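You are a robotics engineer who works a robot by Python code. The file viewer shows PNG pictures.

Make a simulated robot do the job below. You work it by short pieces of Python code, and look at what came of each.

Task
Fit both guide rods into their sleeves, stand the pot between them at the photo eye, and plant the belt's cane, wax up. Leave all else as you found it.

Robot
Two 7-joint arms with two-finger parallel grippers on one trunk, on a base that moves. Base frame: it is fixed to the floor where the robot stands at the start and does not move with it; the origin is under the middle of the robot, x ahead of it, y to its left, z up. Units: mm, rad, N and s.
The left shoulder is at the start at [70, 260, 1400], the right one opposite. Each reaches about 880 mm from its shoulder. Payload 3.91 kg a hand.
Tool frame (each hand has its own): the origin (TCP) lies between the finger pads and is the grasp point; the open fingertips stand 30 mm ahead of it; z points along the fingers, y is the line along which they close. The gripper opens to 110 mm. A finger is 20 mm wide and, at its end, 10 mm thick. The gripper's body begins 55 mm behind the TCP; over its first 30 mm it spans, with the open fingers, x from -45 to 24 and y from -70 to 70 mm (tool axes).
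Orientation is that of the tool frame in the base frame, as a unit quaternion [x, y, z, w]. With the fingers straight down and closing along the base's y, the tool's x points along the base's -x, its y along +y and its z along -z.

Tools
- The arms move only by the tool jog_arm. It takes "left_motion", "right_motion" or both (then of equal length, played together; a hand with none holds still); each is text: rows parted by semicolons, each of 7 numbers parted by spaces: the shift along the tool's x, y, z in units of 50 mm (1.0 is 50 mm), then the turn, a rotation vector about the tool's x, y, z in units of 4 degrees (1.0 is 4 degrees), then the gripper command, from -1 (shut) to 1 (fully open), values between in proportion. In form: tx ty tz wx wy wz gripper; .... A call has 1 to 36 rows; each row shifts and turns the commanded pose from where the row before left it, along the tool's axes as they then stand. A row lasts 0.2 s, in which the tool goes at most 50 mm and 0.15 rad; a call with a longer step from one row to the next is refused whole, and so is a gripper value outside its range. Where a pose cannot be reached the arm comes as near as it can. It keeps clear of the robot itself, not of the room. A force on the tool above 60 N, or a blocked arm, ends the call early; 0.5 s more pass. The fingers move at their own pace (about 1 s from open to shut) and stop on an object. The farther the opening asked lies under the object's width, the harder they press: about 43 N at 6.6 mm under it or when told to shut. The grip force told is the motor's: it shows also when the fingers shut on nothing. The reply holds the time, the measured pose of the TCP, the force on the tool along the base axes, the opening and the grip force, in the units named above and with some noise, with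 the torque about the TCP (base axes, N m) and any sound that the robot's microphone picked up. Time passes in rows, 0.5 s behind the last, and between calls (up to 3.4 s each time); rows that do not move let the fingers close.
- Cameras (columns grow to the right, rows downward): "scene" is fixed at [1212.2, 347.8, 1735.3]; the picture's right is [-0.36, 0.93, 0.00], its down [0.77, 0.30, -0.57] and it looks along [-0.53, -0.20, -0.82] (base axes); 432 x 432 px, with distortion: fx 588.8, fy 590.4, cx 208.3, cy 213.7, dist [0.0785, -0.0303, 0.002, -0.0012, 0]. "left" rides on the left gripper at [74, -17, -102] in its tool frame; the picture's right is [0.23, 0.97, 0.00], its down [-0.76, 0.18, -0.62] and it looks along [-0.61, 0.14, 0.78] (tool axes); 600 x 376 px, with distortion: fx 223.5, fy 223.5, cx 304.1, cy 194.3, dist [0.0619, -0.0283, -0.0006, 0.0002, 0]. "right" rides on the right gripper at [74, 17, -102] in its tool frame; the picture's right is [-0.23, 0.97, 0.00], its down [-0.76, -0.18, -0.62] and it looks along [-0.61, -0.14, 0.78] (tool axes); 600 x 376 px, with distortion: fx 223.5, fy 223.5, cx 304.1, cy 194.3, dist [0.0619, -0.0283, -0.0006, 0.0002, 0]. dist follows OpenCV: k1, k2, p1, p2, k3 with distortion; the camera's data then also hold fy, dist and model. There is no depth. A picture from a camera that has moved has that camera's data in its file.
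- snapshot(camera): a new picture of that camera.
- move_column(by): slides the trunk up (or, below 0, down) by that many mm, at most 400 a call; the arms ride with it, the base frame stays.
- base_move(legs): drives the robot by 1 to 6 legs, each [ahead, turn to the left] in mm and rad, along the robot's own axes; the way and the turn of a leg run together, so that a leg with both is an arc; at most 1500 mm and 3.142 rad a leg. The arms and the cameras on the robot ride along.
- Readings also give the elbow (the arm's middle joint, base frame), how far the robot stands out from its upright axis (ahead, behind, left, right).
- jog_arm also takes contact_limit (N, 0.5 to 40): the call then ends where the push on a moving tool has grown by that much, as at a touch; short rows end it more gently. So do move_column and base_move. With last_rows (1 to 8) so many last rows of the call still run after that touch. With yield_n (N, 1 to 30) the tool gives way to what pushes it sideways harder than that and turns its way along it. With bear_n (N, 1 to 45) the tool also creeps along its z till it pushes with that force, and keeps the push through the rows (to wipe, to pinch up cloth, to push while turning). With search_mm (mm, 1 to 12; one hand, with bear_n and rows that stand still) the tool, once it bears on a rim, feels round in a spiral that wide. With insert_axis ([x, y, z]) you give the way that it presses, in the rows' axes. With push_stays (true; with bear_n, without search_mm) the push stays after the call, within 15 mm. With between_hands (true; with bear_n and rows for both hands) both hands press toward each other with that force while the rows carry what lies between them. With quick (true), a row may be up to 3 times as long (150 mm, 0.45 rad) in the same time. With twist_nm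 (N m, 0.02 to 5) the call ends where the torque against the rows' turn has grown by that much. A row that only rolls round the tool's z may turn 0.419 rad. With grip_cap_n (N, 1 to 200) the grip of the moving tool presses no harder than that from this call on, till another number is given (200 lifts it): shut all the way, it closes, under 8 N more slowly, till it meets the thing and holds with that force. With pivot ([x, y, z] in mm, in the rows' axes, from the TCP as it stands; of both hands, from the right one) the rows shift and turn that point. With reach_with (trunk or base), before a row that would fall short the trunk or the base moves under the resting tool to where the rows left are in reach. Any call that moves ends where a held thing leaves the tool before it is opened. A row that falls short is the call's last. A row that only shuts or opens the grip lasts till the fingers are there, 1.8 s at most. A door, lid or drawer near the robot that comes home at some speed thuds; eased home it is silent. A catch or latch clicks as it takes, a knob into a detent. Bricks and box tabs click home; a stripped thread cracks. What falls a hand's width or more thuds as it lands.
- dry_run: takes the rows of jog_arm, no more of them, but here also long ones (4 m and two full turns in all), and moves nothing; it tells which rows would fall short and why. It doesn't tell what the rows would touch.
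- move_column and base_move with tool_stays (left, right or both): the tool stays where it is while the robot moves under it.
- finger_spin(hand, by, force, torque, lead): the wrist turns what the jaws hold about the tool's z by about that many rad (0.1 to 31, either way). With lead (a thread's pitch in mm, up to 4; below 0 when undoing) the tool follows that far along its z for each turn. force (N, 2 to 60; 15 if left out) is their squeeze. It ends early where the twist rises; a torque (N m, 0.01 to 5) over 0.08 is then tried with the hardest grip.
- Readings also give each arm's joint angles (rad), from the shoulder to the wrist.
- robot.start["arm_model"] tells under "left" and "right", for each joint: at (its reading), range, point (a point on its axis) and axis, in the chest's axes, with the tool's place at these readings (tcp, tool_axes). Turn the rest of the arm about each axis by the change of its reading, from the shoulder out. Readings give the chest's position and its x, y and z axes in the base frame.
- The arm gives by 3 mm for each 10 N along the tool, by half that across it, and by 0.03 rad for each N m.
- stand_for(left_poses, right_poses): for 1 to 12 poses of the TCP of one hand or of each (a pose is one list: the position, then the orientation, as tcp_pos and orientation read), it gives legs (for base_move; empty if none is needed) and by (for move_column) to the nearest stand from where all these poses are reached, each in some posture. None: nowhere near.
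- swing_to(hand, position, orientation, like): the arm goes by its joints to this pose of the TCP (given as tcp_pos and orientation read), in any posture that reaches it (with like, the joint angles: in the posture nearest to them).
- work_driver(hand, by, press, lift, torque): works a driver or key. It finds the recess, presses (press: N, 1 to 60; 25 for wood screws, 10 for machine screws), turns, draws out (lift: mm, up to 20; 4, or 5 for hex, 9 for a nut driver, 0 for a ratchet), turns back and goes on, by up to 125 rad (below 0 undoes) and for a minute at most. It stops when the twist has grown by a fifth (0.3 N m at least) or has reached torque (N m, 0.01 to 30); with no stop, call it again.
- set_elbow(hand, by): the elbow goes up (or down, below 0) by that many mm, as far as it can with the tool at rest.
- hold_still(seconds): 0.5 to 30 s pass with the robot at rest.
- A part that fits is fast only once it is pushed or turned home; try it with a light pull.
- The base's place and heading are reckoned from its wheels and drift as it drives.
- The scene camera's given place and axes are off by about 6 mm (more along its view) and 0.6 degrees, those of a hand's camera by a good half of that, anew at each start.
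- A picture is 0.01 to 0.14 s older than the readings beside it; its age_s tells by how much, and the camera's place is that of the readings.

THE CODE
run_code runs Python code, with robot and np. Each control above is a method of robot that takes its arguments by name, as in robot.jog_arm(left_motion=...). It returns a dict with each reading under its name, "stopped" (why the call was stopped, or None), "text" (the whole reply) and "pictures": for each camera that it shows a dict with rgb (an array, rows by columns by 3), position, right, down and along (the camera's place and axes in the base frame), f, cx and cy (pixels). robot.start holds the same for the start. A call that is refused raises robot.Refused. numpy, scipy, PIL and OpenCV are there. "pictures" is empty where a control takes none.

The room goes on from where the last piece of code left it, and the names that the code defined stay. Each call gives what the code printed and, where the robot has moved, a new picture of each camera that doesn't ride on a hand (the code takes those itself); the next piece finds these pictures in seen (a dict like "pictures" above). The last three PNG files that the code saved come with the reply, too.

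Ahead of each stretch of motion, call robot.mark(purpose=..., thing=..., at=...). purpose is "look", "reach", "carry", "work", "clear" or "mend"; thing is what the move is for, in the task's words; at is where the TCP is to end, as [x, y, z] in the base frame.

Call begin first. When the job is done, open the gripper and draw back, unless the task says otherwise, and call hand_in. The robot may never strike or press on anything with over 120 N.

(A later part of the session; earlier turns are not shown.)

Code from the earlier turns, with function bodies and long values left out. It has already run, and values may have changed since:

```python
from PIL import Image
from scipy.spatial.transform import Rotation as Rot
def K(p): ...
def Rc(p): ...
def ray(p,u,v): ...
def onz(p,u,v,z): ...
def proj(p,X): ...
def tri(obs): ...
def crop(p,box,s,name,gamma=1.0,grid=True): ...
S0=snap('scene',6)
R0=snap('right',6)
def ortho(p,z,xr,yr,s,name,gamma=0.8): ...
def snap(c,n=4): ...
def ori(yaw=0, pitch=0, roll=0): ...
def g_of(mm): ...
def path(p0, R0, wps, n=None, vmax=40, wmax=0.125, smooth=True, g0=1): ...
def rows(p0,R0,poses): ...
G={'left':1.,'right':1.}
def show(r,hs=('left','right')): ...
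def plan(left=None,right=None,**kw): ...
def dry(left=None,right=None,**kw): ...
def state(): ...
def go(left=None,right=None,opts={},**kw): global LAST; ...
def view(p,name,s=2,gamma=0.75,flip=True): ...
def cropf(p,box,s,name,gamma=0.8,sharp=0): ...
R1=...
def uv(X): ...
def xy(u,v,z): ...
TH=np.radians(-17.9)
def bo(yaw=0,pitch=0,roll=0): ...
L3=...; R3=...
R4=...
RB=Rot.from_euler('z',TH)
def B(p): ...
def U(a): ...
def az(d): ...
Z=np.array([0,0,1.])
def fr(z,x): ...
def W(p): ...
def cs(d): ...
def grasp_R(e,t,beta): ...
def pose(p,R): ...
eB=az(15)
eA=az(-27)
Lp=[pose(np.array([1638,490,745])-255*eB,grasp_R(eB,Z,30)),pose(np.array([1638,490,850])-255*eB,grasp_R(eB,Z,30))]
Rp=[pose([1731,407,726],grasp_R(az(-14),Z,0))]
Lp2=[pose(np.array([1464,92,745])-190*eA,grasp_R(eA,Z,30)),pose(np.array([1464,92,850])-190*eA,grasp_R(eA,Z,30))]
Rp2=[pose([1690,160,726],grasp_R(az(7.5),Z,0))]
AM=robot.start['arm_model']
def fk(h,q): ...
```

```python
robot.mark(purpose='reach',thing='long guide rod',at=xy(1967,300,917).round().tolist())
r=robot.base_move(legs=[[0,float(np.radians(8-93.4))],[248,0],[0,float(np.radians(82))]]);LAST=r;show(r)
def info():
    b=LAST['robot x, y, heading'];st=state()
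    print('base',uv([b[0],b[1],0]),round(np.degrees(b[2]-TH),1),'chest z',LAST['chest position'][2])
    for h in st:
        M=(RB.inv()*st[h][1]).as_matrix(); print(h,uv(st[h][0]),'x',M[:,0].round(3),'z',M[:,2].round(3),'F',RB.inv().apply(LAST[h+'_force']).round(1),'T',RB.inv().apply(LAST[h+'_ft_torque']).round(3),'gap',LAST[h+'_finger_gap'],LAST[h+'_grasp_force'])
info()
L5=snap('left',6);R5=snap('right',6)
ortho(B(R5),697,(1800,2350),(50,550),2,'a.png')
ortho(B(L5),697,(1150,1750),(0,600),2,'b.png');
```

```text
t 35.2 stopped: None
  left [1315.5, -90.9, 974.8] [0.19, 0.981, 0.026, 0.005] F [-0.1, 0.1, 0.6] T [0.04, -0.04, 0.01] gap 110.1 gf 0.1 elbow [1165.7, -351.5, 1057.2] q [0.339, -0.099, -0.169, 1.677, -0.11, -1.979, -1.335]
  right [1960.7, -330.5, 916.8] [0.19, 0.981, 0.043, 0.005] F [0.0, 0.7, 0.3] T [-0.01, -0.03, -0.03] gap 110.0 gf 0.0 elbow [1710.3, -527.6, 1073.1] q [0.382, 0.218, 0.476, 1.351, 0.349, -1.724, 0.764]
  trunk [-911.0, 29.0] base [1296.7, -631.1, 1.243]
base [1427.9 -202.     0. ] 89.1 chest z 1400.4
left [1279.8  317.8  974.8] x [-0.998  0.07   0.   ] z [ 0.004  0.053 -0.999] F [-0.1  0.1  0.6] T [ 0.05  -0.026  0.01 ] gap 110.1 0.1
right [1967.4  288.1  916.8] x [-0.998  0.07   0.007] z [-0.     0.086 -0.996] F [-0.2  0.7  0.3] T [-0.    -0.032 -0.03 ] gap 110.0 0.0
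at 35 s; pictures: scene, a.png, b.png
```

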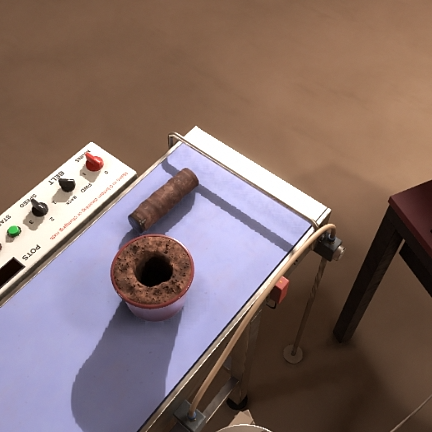

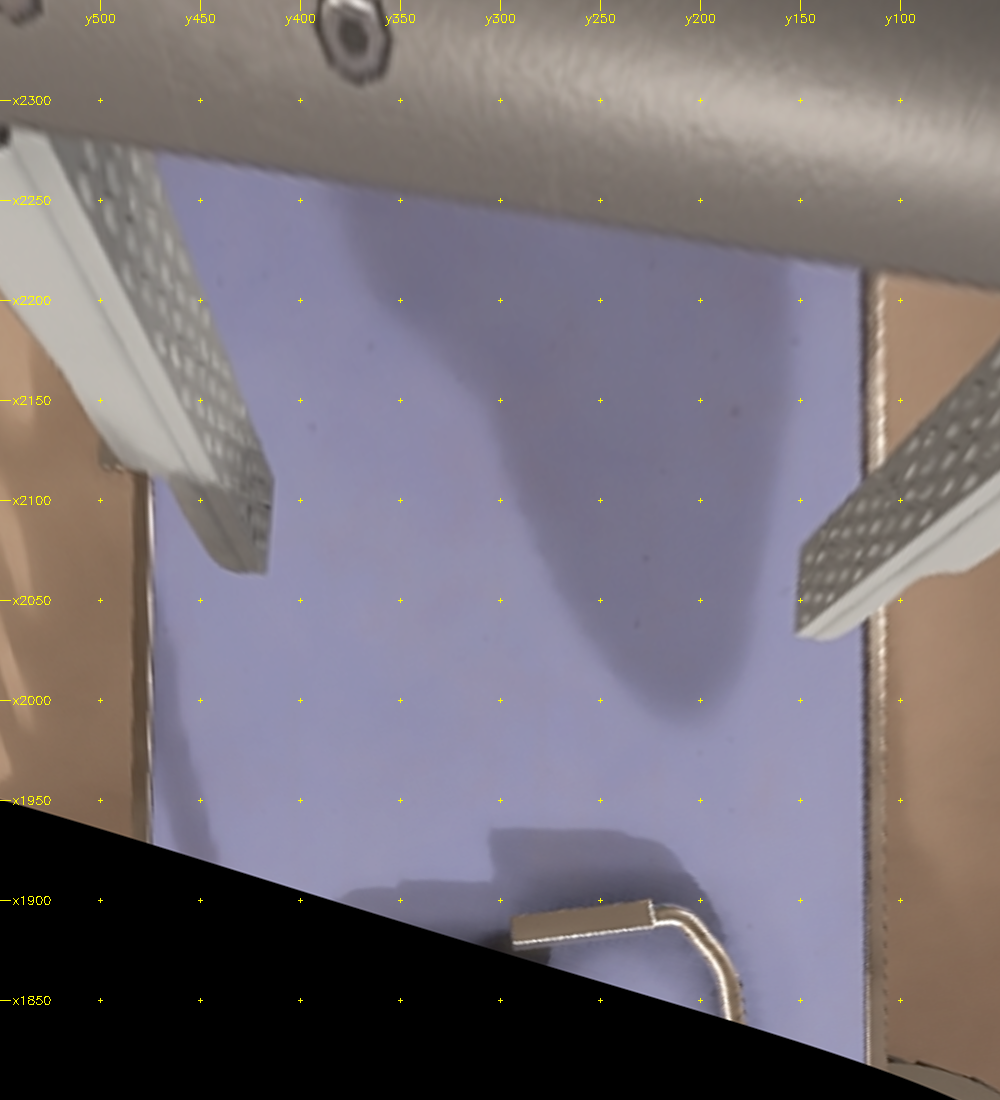

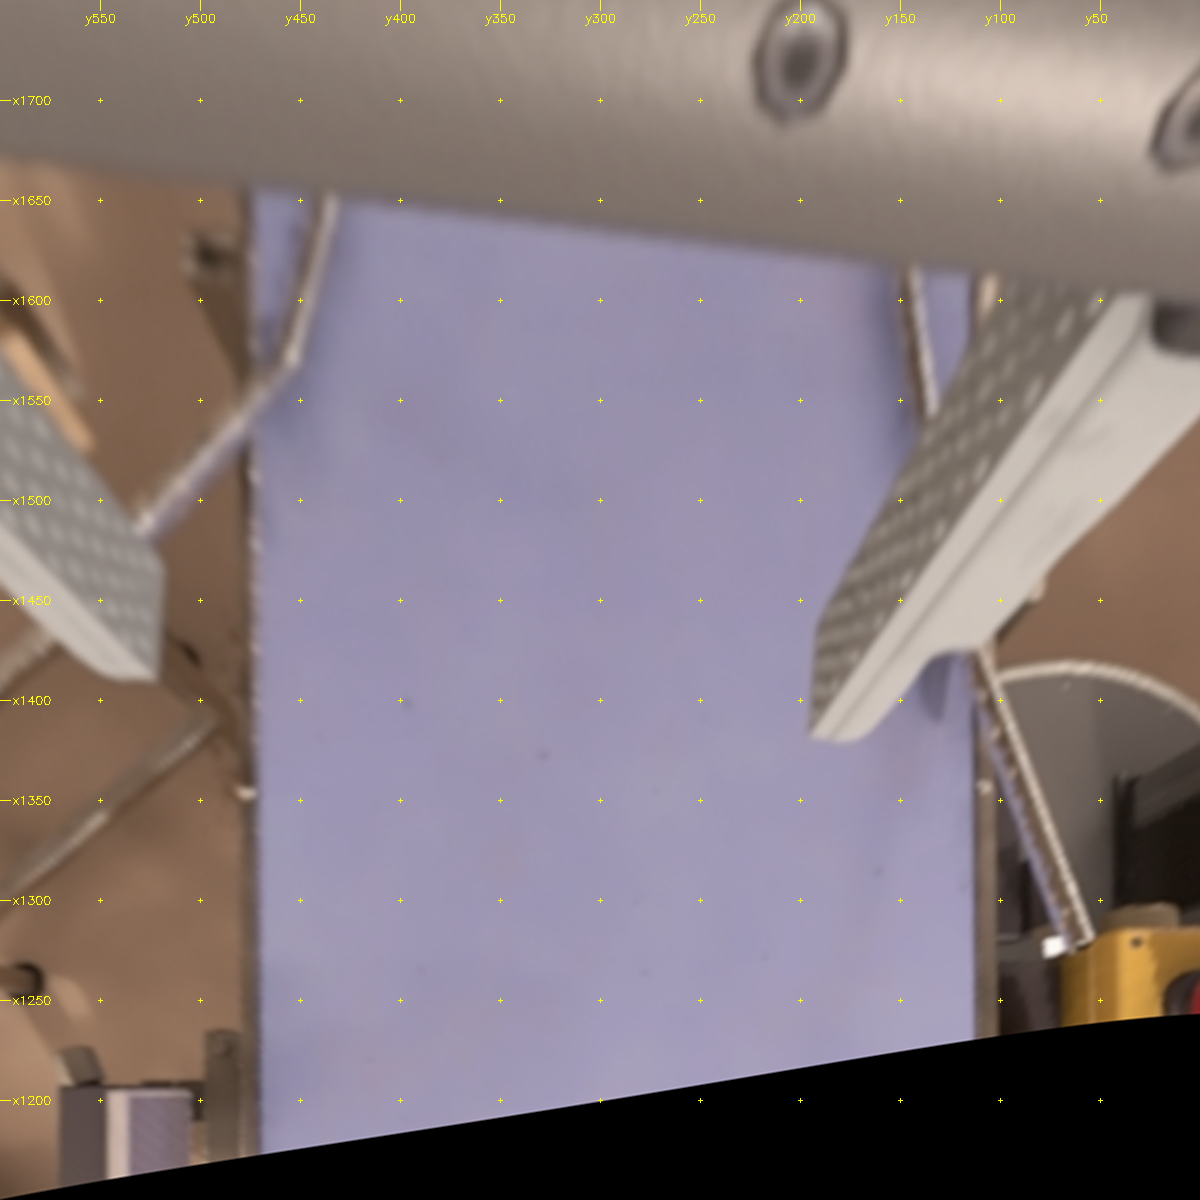

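```python
V=np.array([0,1.,0])
RgB=grasp_R(az(7.5),Z,0); LhB=grasp_R(az(0),-V,30)
wl=[(W([1420,220,1020]),LhB,g_of(44))]; wr=[(W([1690,161,890]),RgB,g_of(44))]
d=dry(left=wl,right=wr)
if 'every row' in d['text']:
    robot.mark(purpose='reach',thing='long guide rod',at=W([1690,161,727]).round().tolist())
    go(left=wl,right=wr)
    R6=snap('right',6);L6=snap('left',6)
    LAST=robot.move_column(by=-100);info()
    R7=snap('right',6);L7=snap('left',6)
    cropf(R7,(0,0,600,376),2.4,'a.png')
    ortho(B(R6),700,(1580,1920),(80,300),3,'b.png');ortho(B(R7),700,(1580,1920),(80,300),3,'c.png')
```

```text
every row is in reach
t 38.8 stopped: None
  left [1418.4, -228.0, 1020.7] [0.286, 0.646, 0.647, 0.287] F [0.3, -0.4, 1.0] T [-0.02, 0.02, 0.04] gap 42.8 gf 0.0 elbow [987.4, -416.7, 1037.5] q [0.058, 0.347, -1.19, 1.897, 0.695, -0.133, -1.447]
  right [1657.0, -365.9, 889.4] [0.091, 0.996, 0.0, 0.001] F [0.0, -0.4, -0.2] T [-0.02, 0.0, -0.01] gap 45.2 gf 0.1 elbow [1604.7, -661.2, 1022.9] q [-0.08, 0.126, -0.215, 1.957, 0.36, -1.871, 1.307]
  extra {"left joints allow a turn about the tool's z of": [1.571, -4.712], "right joints allow a turn about the tool's z of": [1.92, -1.047]}
  trunk [-911.0, 29.0] base [1296.7, -631.1, 1.243]
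base [1427.9 -202.     0. ] 89.1 chest z 1299.8
left [1421.6  219.6  921.8] x [-0.867  0.499  0.002] z [0.499 0.867 0.001] F [ 0.9 -0.  -1.3] T [-0.025  0.013  0.03 ] gap 42.8 0.0
right [1689.3  162.7  790. ] x [-0.992 -0.13  -0.002] z [ 0.002  0.    -1.   ] F [ 0.2 -0.7 -1.1] T [0.01  0.035 0.02 ] gap 45.2 0.1
at 41 s; pictures: scene, a.png, b.png, c.png
```

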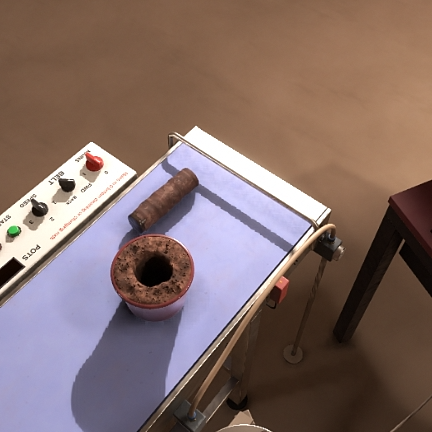

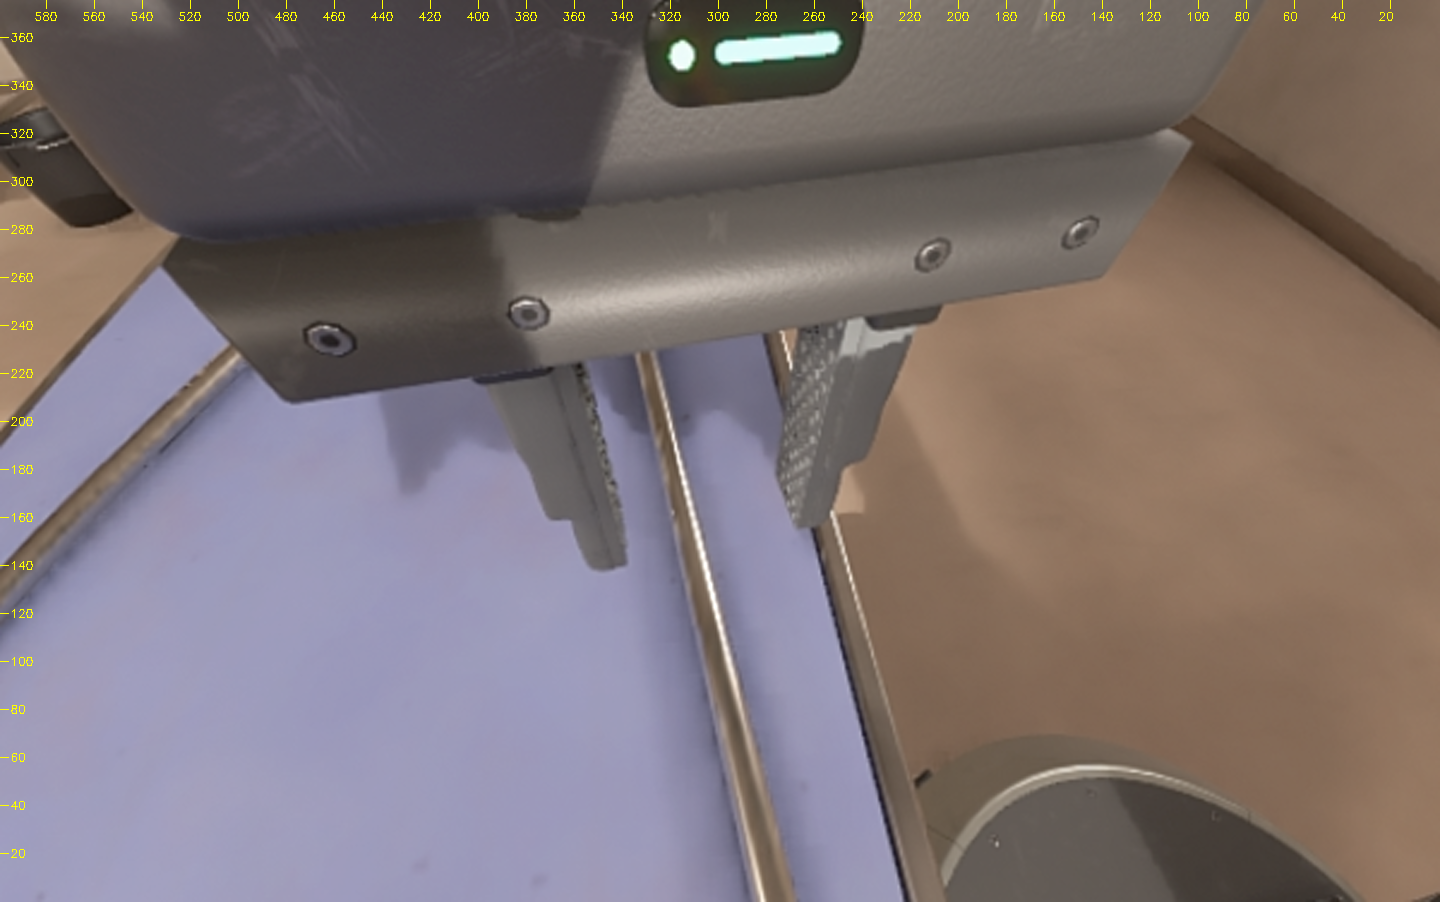

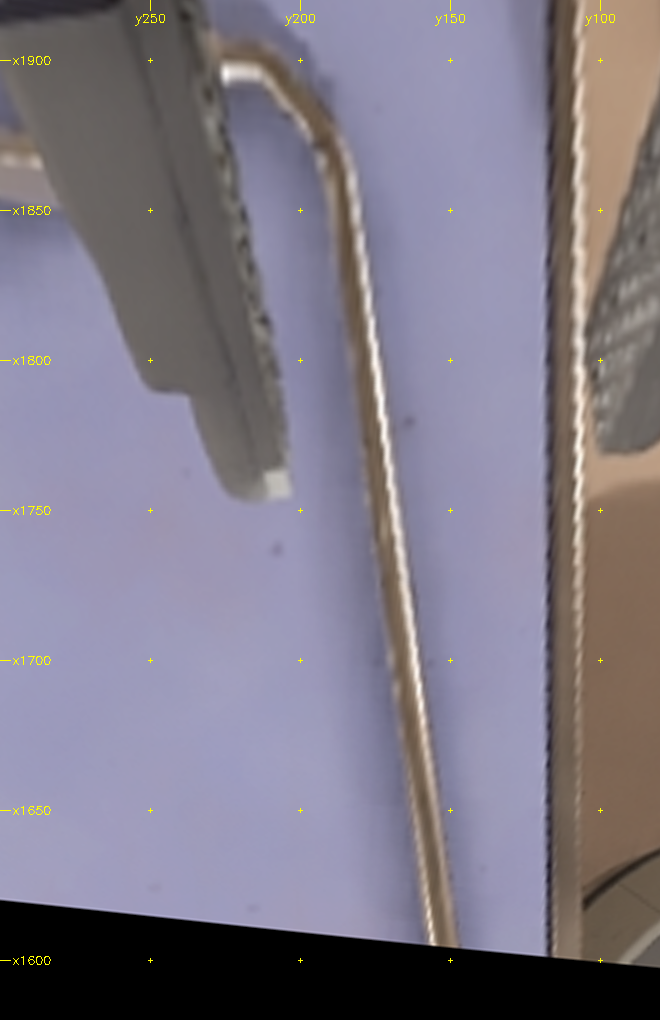

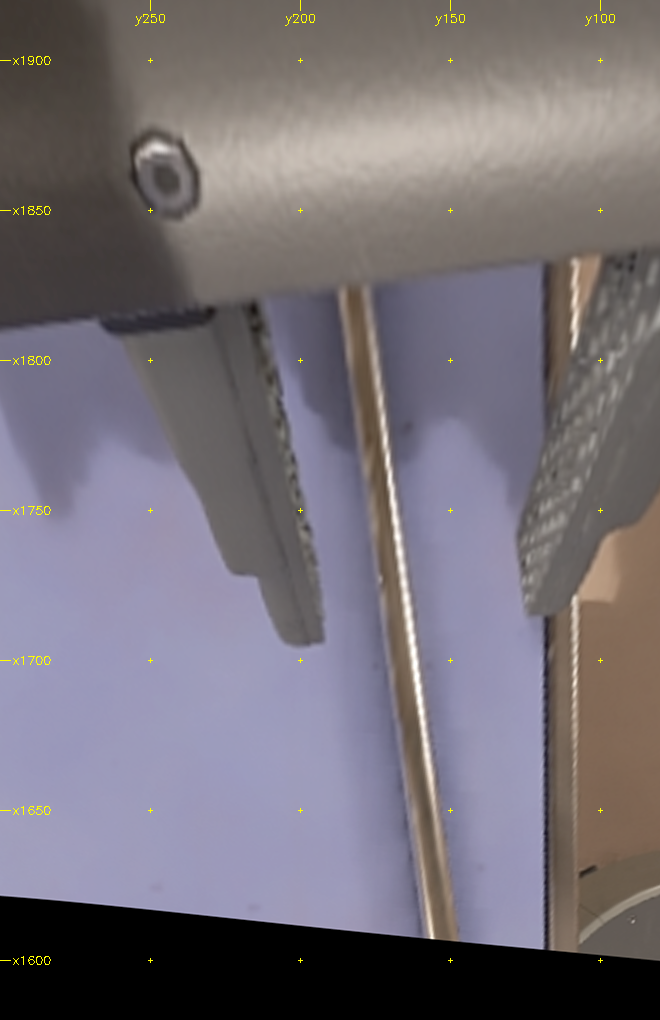

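```python
def show(r,hs=('left','right')):
    known=set(robot.start.keys())
    print('t',r.get('t'),'stopped:',r['stopped'],{k:v for k,v in r.items() if k not in known and 'allow' not in k})
    for h in hs:
        M=(RB.inv()*Rot.from_quat(r[h+'_orientation'])).as_matrix()
        print(' ',h,uv(r[h+'_tcp_pos']),'x',M[:,0].round(3),'z',M[:,2].round(3),'F',RB.inv().apply(r[h+'_force']).round(1),'T',RB.inv().apply(r[h+'_ft_torque']).round(3),'gap',r[h+'_finger_gap'],r[h+'_grasp_force'],'elb',uv(r[h+'_elbow']),'q',r[h+'_joint angles'])
go(right=[(W([1690,163.5,736]),RgB,g_of(36))],vmax=20)
r=go(right=[(W([1690,163.5,722]),RgB,g_of(36))],vmax=1.5,smooth=False,opts=dict(contact_limit=3))
```

```text
t 42.0 stopped: None {}
  right [1689.4  162.3  735.9] x [-0.992 -0.128 -0.   ] z [ 0.001 -0.004 -1.   ] F [-1.  -0.3 -0.6] T [0.   0.   0.01] gap 35.1 0.0 elb [1706.7 -142.1  918.6] q [-0.099, 0.058, -0.154, 1.789, 0.351, -1.693, 1.237]
t 43.8 stopped: stopped in row 7 (right hand): the force on the tool changed by as much as was asked; the commanded pose now lies on the row's line, as far along as the tool got {'stopped in row 7 (right hand)': "the force on the tool changed by as much as was asked; the commanded pose now lies on the row's line, as far along as the tool got"}
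  right [1690.2  162.5  730.4] x [-0.992 -0.128 -0.   ] z [ 0.001 -0.004 -1.   ] F [0.1 0.7 0.5] T [ 0.022  0.028 -0.02 ] gap 35.1 0.1 elb [1703.5 -141.7  921.1] q [-0.098, 0.051, -0.145, 1.77, 0.351, -1.676, 1.229]
at 44 s; pictures: scene
```

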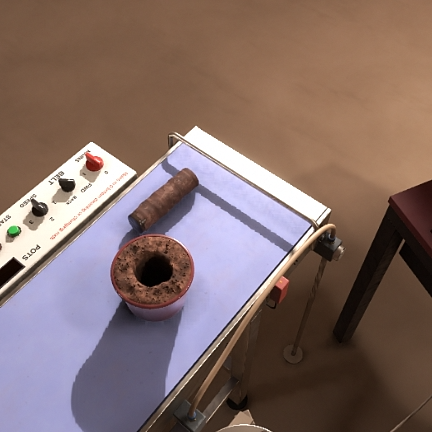

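```python
R8=snap('right',6);cropf(R8,(180,60,440,250),5,'a.png')
ortho(B(R8),700,(1580,1920),(80,300),3,'c.png');
```

```text
at 44 s; pictures: a.png, c.png
```

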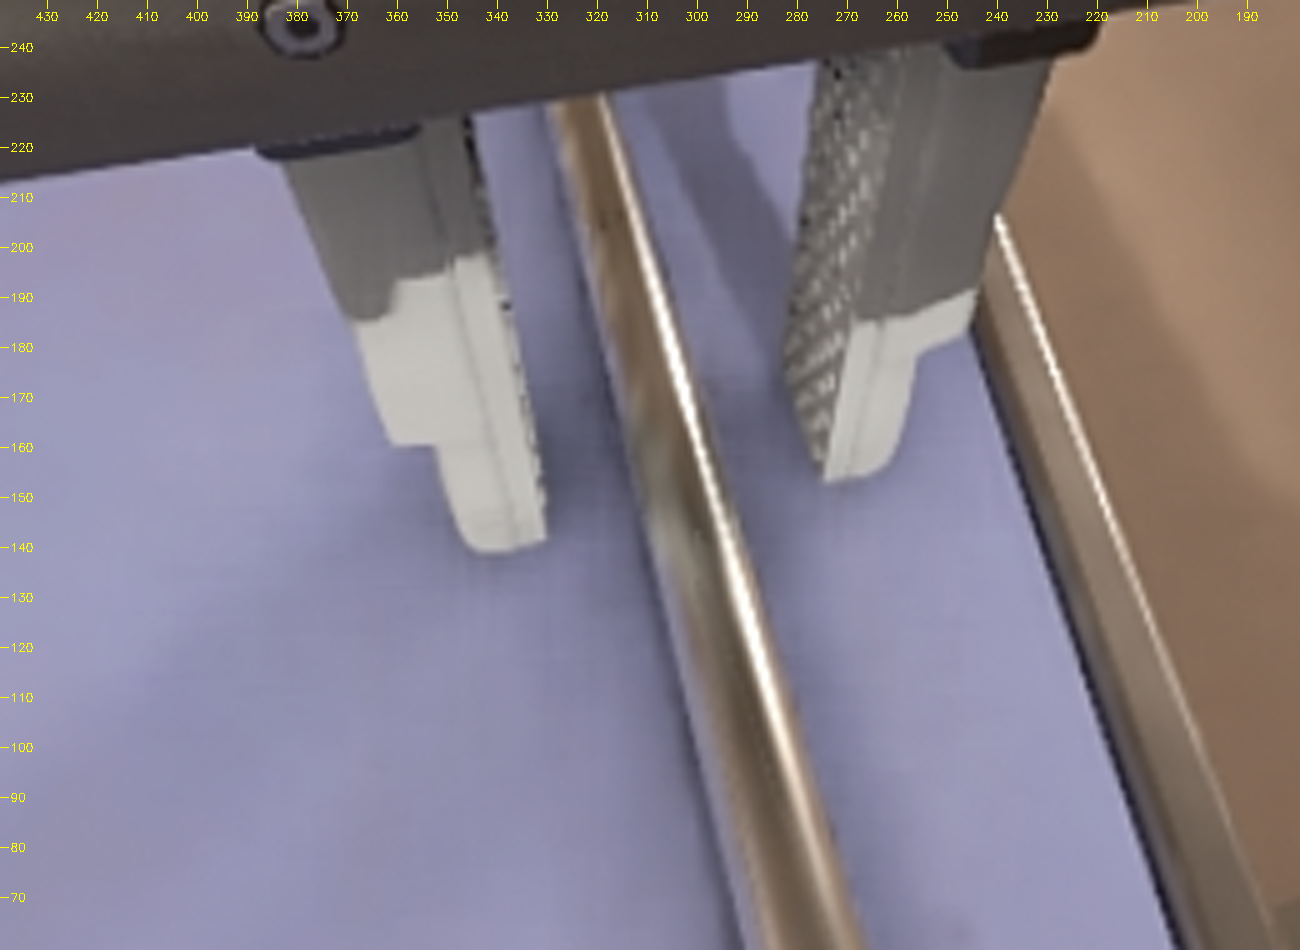

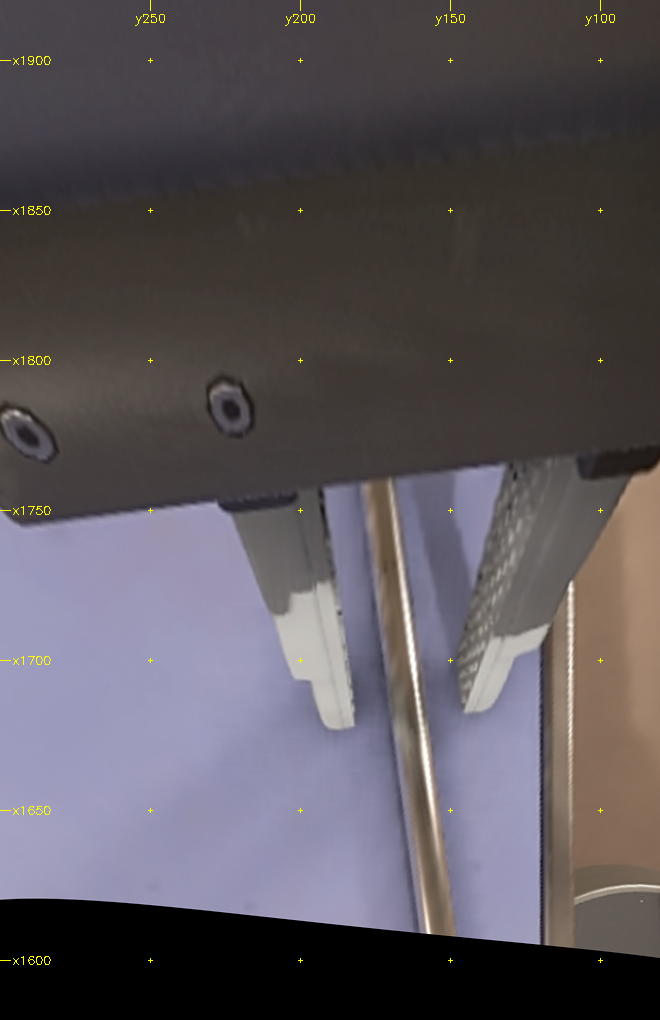

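```python
def grip(h,g,n=2,**o):
    global LAST
    LAST=robot.jog_arm(**{h+'_motion':';'.join([f'0 0 0 0 0 0 {g:.4f}']*n)},**o);G[h]=g;show(LAST,[h]);return LAST
grip('right',-1)
R9=snap('right',4)
if LAST['right_finger_gap']>4:
    robot.mark(purpose='carry',thing='long guide rod',at=W([1560,330,855]).round().tolist())
    go(right=[(W([1692,166,785]),RgB,-1)],vmax=12)
    R10=snap('right',6)
    a=cropf(R9,(220,0,400,250),3,'a.png');b=cropf(R10,(220,0,400,250),3,'a.png');Image.fromarray(np.hstack([a,b])).save('a.png')
    L10=snap('left',4);cropf(L10,(0,0,600,376),2,'b.png')
```

```text
t 44.8 stopped: None {'left_mean force': [-0.22, -0.18, 0.25], 'right_mean force': [0.32, -0.34, 0.49]}
  right [1690.4  162.4  730.5] x [-0.991 -0.132  0.004] z [-0.005  0.003 -1.   ] F [1.1 0.2 0.2] T [0.02  0.069 0.15 ] gap 11.0 43.3 elb [1703.  -144.6  919.8] q [-0.103, 0.042, -0.133, 1.773, 0.347, -1.669, 1.215]
t 46.5 stopped: None {}
  right [1692.8  167.5  784.5] x [-0.991 -0.136 -0.004] z [ 0.003  0.003 -1.   ] F [ 0.9  0.4 -3.1] T [-0.011 -0.161  0.01 ] gap 10.9 43.0 elb [1725.9 -135.7  922.1] q [-0.072, 0.112, -0.192, 1.925, 0.346, -1.848, 1.286]
at 47 s; pictures: scene, a.png, b.png
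```

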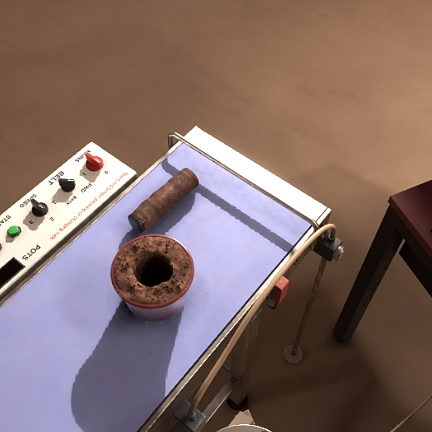

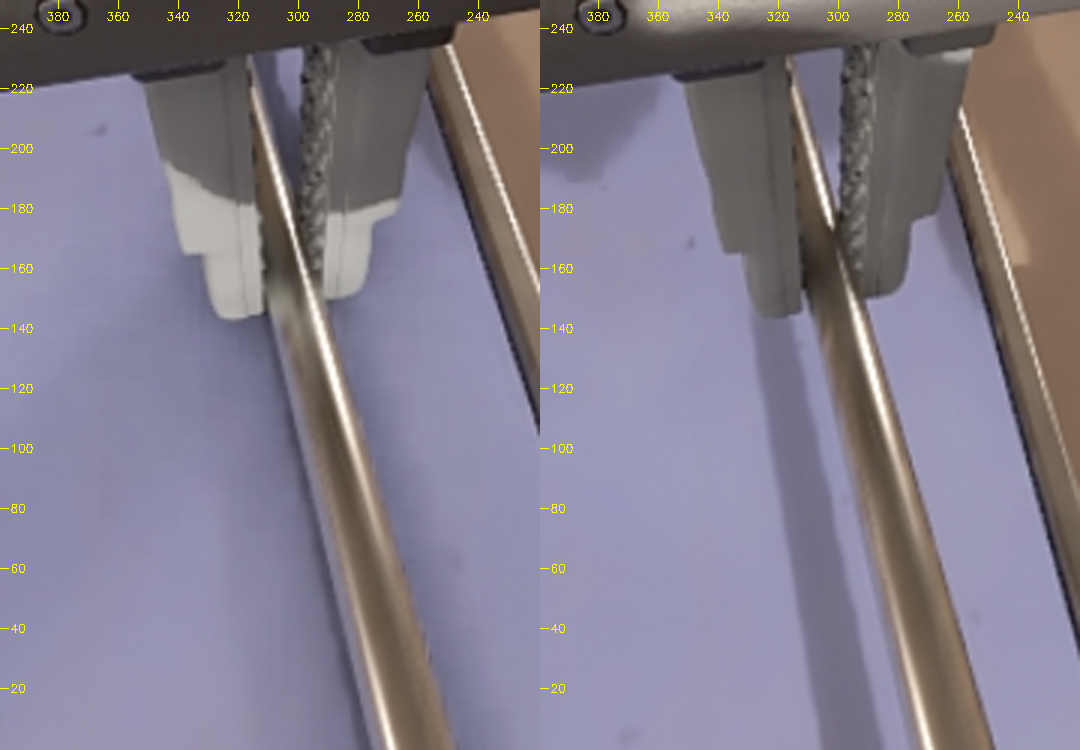

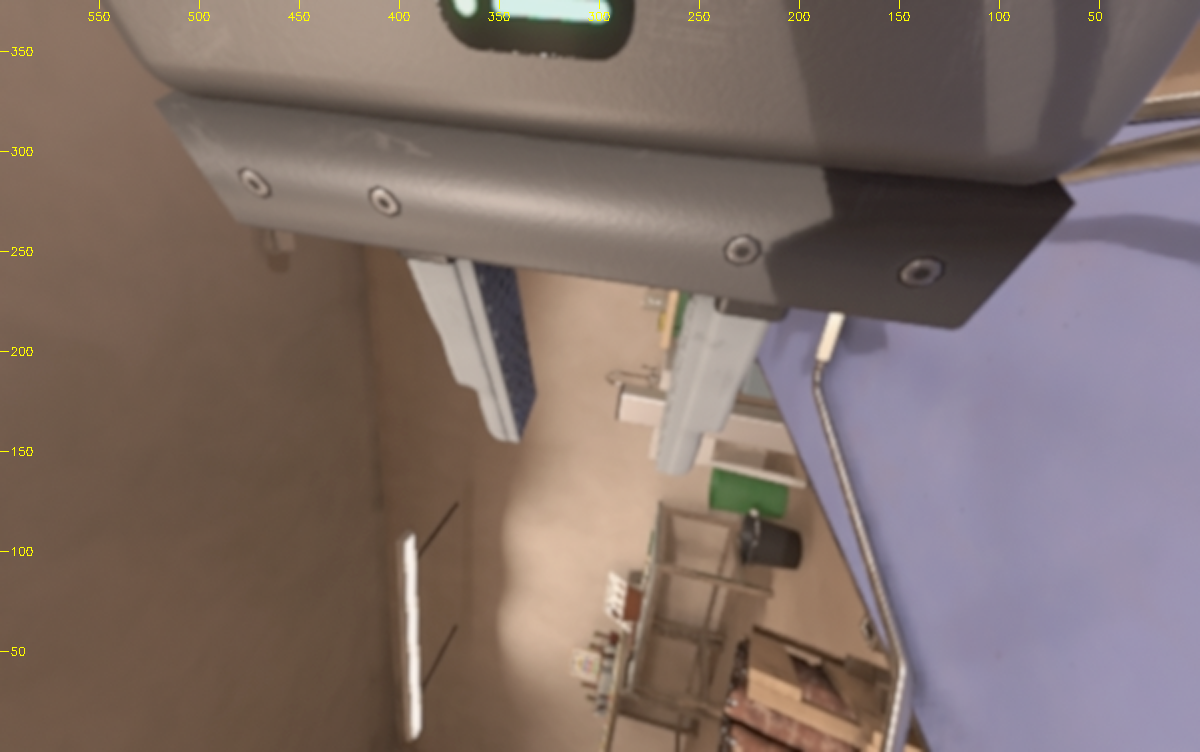

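```python
RhB=grasp_R(az(0),Z,0)
wr=[(W([1600,300,810]),grasp_R(az(1.5),Z,0),-1),(W([1570,330,850]),RhB,-1)]
d=dry(right=wr,vmax=28)
if 'every row' in d['text']:
    go(right=wr,vmax=28)
    R11=snap('right',6);L11=snap('left',6)
    cropf(R11,(0,0,600,376),2,'a.png');cropf(L11,(0,0,600,376),2,'b.png')
    zL=az(60);gp=np.array([1512,330,826.])
    wl=[(W(gp-75*zL+[0,0,15]),LhB,g_of(44)),(W(gp-55*zL),LhB,g_of(44)),(W(gp-10*zL),LhB,g_of(44))]
    dry(left=wl,vmax=20)
```

```text
every row is in reach
t 49.1 stopped: None {}
  right [1569.8  329.1  850.8] x [-1.     0.003  0.005] z [-0.005 -0.005 -1.   ] F [ 0.9 -0.1 -2.6] T [-0.036 -0.148 -0.01 ] gap 10.9 43.0 elb [1659.7   45.3  970.2] q [0.426, -0.051, -0.405, 1.485, 0.375, -1.923, 1.597]
every row is in reach
at 49 s; pictures: scene, a.png, b.png
```

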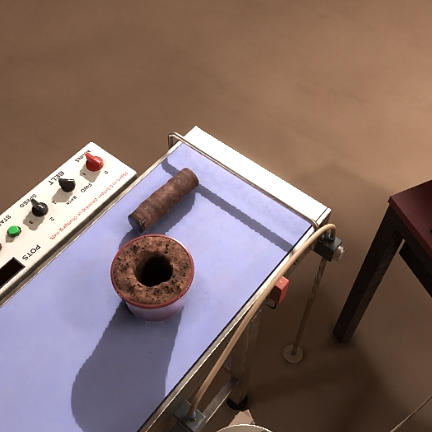

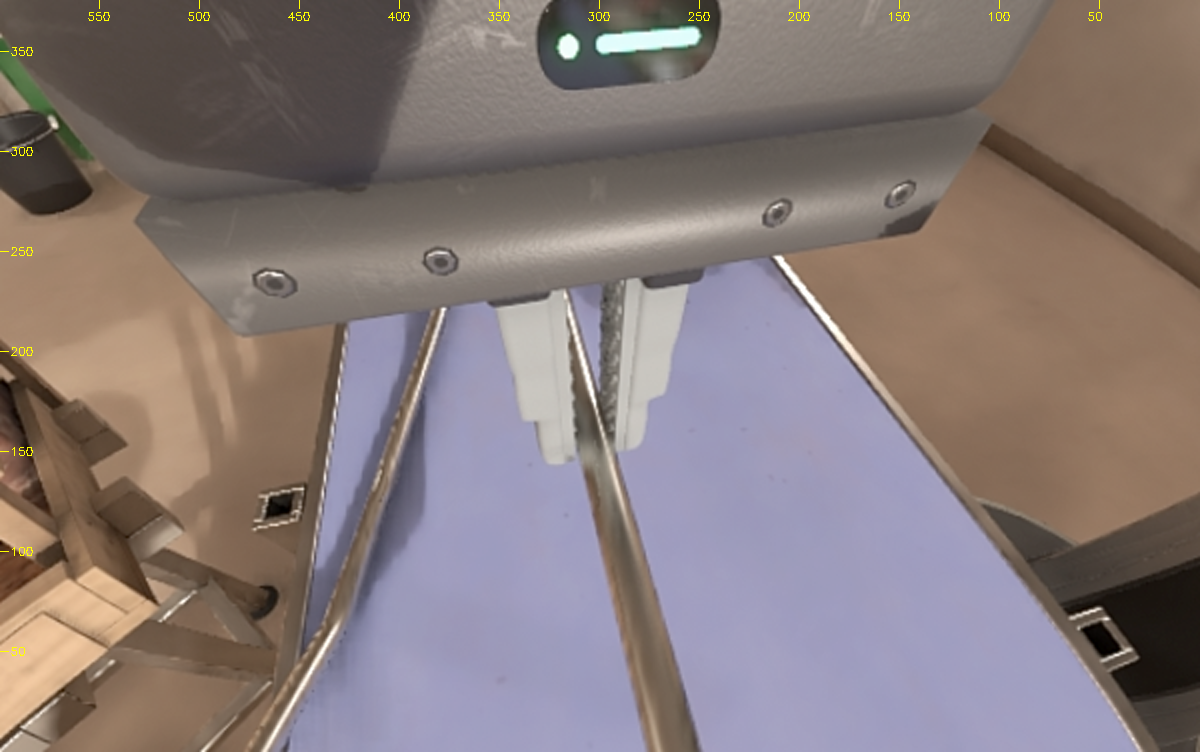

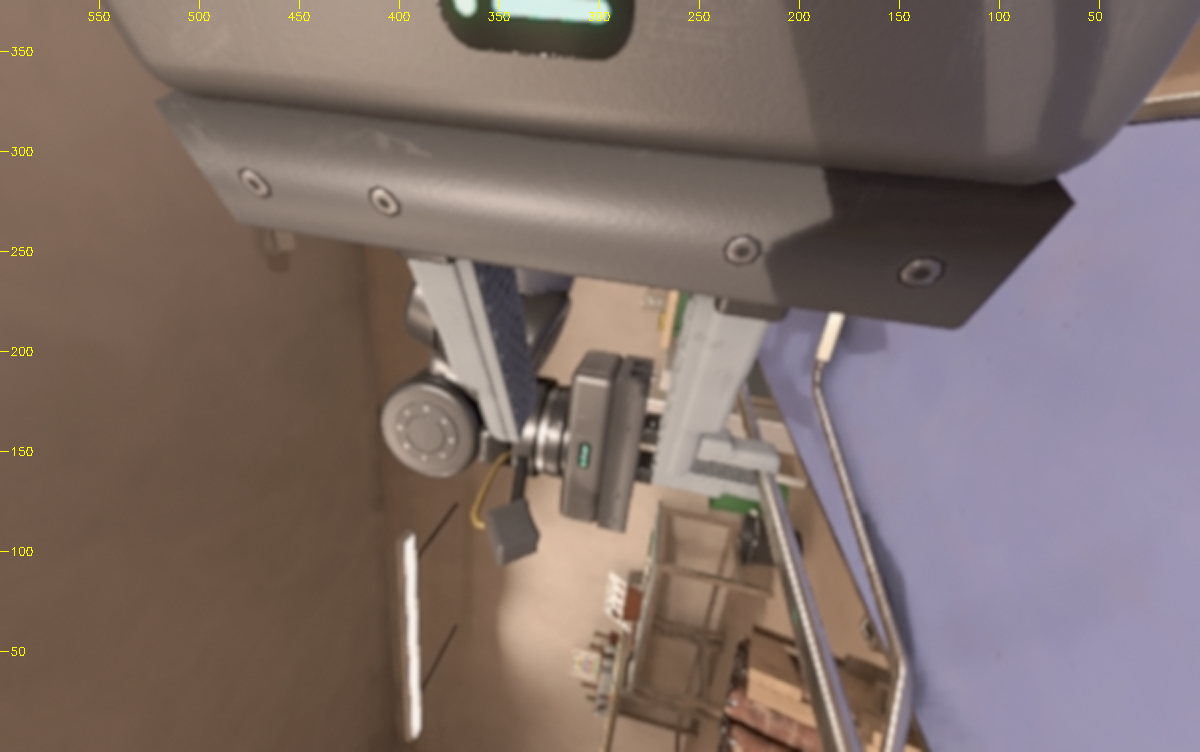

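```python
def onpl(p,u,v,X0,n):
    p=B(p);d=ray(p,u,v);o=p['position'];return (o+d*np.dot(np.array(X0)-o,n)/np.dot(d,n)).round(1)
for a,b in [(216,138),(196,70),(177,2),(228,178)]: print(onpl(L11,a,b,[0,329,0],V))
cropf(R11,(435,100,485,145),16,'a.png');cropf(R11,(20,30,80,80),14,'b.png')
robot.mark(purpose='reach',thing='long guide rod',at=W(gp-10*zL).round().tolist())
go(left=wl[:2],vmax=25)
L12=snap('left',6);R12=snap('right',4);cropf(L12,(0,0,600,376),2,'c.png')
print(proj(B(L12),[[u,329,826] for u in (1400,1450,1512,1560)]))
```

```text
[1565.5  329.   822.2]
[1466.3  329.   822. ]
[1415.4  329.   822.4]
[1686.6  329.   823.2]
t 51.2 stopped: None {}
  left [1482.9  282.1  827.2] x [-0.867  0.499 -0.001] z [0.499 0.867 0.002] F [ 0.  -0.4  0.6] T [-0.006  0.019 -0.02 ] gap 42.8 0.2 elb [1165.5  -50.5  927.8] q [0.164, 0.094, -1.143, 1.311, 0.621, 0.117, -1.258]
[[375.43929814 -72.54756623]
 [325.94163984  73.9983512 ]
 [302.36793941 144.08653989]
 [292.890326   172.11291995]]
at 51 s; pictures: scene, a.png, b.png, c.png
```

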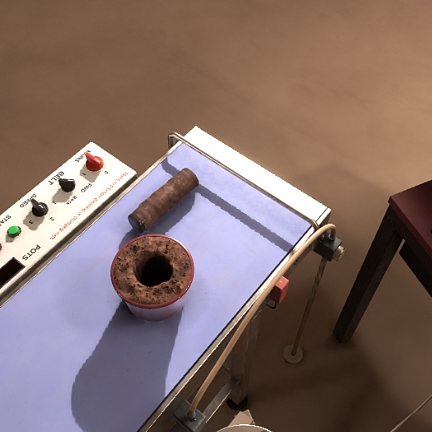

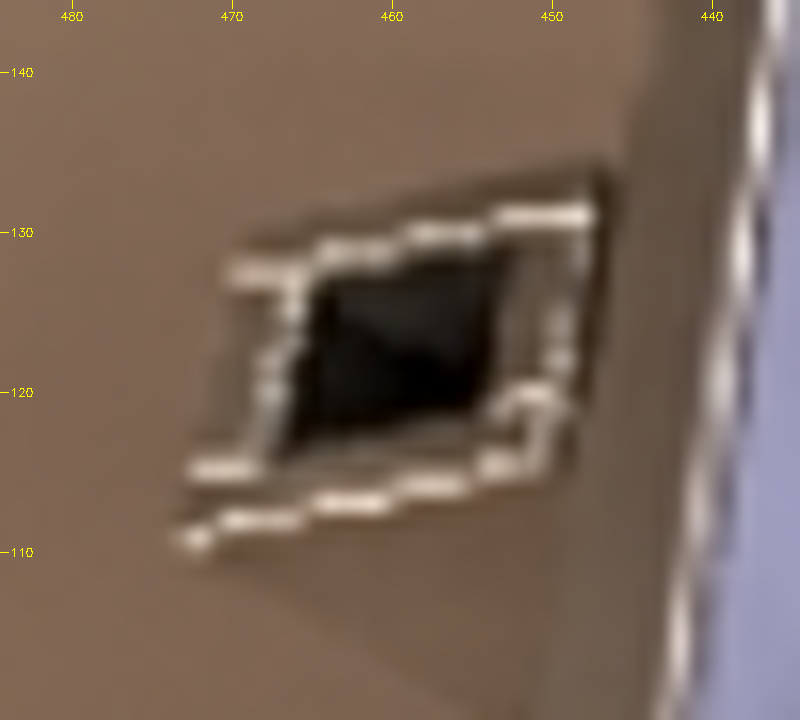

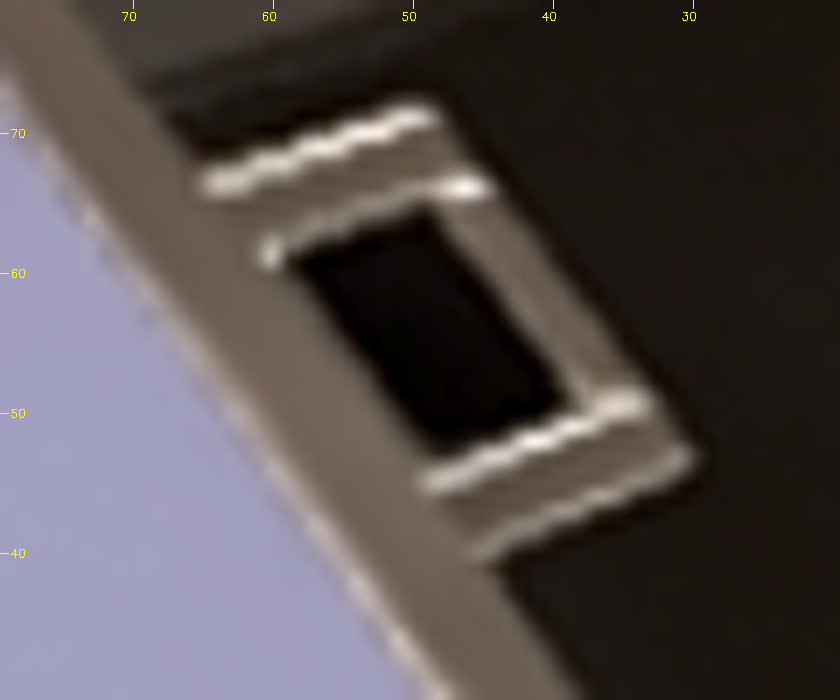

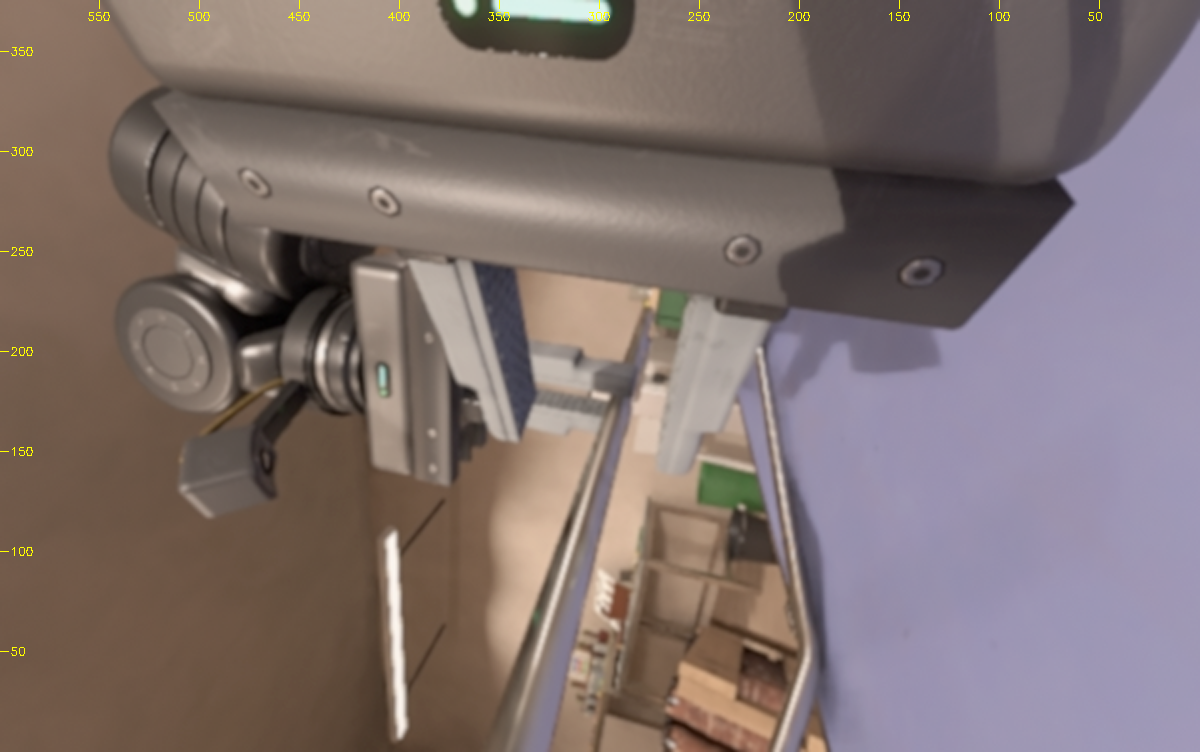

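```python
for a,b in [(338.5,2),(313.5,80),(296.5,145),(277,212)]: print(onpl(L12,a,b,[0,329,0],V))
for z in (690,695,700):
    print(z,'far',[onpl(R11,a,b,[0,0,z],Z)[:2] for a,b in [(474,110.5),(470.5,130),(446,134.8),(449.5,115),(460,122.6)]])
    print(z,'near',[onpl(R11,a,b,[0,0,z],Z)[:2] for a,b in [(29,46.5),(48.5,72.5),(38,51),(48.5,65)]],[onpl(R3,a,b,[0,0,z],Z)[:2] for a,b in [(169.5,133),(178,146.5),(180,138)]])
print('far',tri([(B(R11),460,122.6),(B(L11),165,61)]))
print(proj(B(L5),[1622,497,697]))
```

```text
[1420.3  329.   821.9]
[1455.1  329.   820.9]
[1514.8  329.   821.9]
[1699.7  329.   822.6]
690 far [array([1623.2,  512.3]), array([1646.8,  513.5]), array([1646.4,  486.9]), array([1622.1,  487. ]), array([1634.3,  500. ])]
690 near [array([1456.9,   77.8]), array([1481.7,   77.6]), array([1462.8,   83.7]), array([1476. ,   83.7])] [array([1455.6,   75.3]), array([1481.5,   74.8]), array([1468.3,   86.3])]
695 far [array([1620.7,  509.1]), array([1643.9,  510.3]), array([1643.5,  484.3]), array([1619.6,  484.3]), array([1631.7,  497.1])]
695 near [array([1457.6,   82.9]), array([1482. ,   82.8]), array([1463.4,   88.8]), array([1476.4,   88.7])] [array([1454.3,   77.6]), array([1479.9,   77.1]), array([1466.8,   88.5])]
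700 far [array([1618.3,  506. ]), array([1641. ,  507.2]), array([1640.6,  481.6]), array([1617.2,  481.7]), array([1629. ,  494.2])]
700 near [array([1458.3,   88.1]), array([1482.2,   87.9]), array([1464. ,   93.8]), array([1476.8,   93.8])] [array([1453. ,   79.9]), array([1478.3,   79.4]), array([1465.4,   90.7])]
far (array([1637.7,  503.1,  684.1]), [0.4, 0.4])
[[345.93676778 232.94215156]]
at 51 s; pictures: none, as the robot has not moved
```

```python
def toolcam(p,h):
    s=1 if h=='right' else -1
    q=dict(p); q['position']=np.array([74,17*s,-102.]); q['right']=np.array([-0.2273*s,0.9738,0]);q['down']=np.array([-0.7623,-0.178*s,-0.6222]);q['along']=np.array([-0.606,-0.1413*s,0.7828]);return q
def ont(q,u,v,k,val):
    d=ray(q,u,v);o=q['position'];return (o+d*(val-o[k])/d[k]).round(1)
tl=toolcam(L12,'left');tr=toolcam(R12,'right')
for a,b in [(215.5,128),(388,164.5),(271,142),(339,154.5)]: print(ont(tl,a,b,2,30))
for a,b in [(390.5,128),(221,164.5),(330,141.5),(274.5,153)]: print(ont(tr,a,b,2,30))
cropf(L12,(240,120,380,230),9,'a.png',0.8,0.7);cropf(R12,(100,0,450,250),3,'b.png')
```

```text
[  9.4 -56.9  30. ]
[ 9.8 56.2 30. ]
[  8.3 -23.2  30. ]
[ 9.7 21.6 30. ]
[ 9.7 55.6 30. ]
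[  9.7 -55.7  30. ]
[ 9.6 18.8 30. ]
[  9.9 -17.9  30. ]
at 51 s; pictures: a.png, b.png
```

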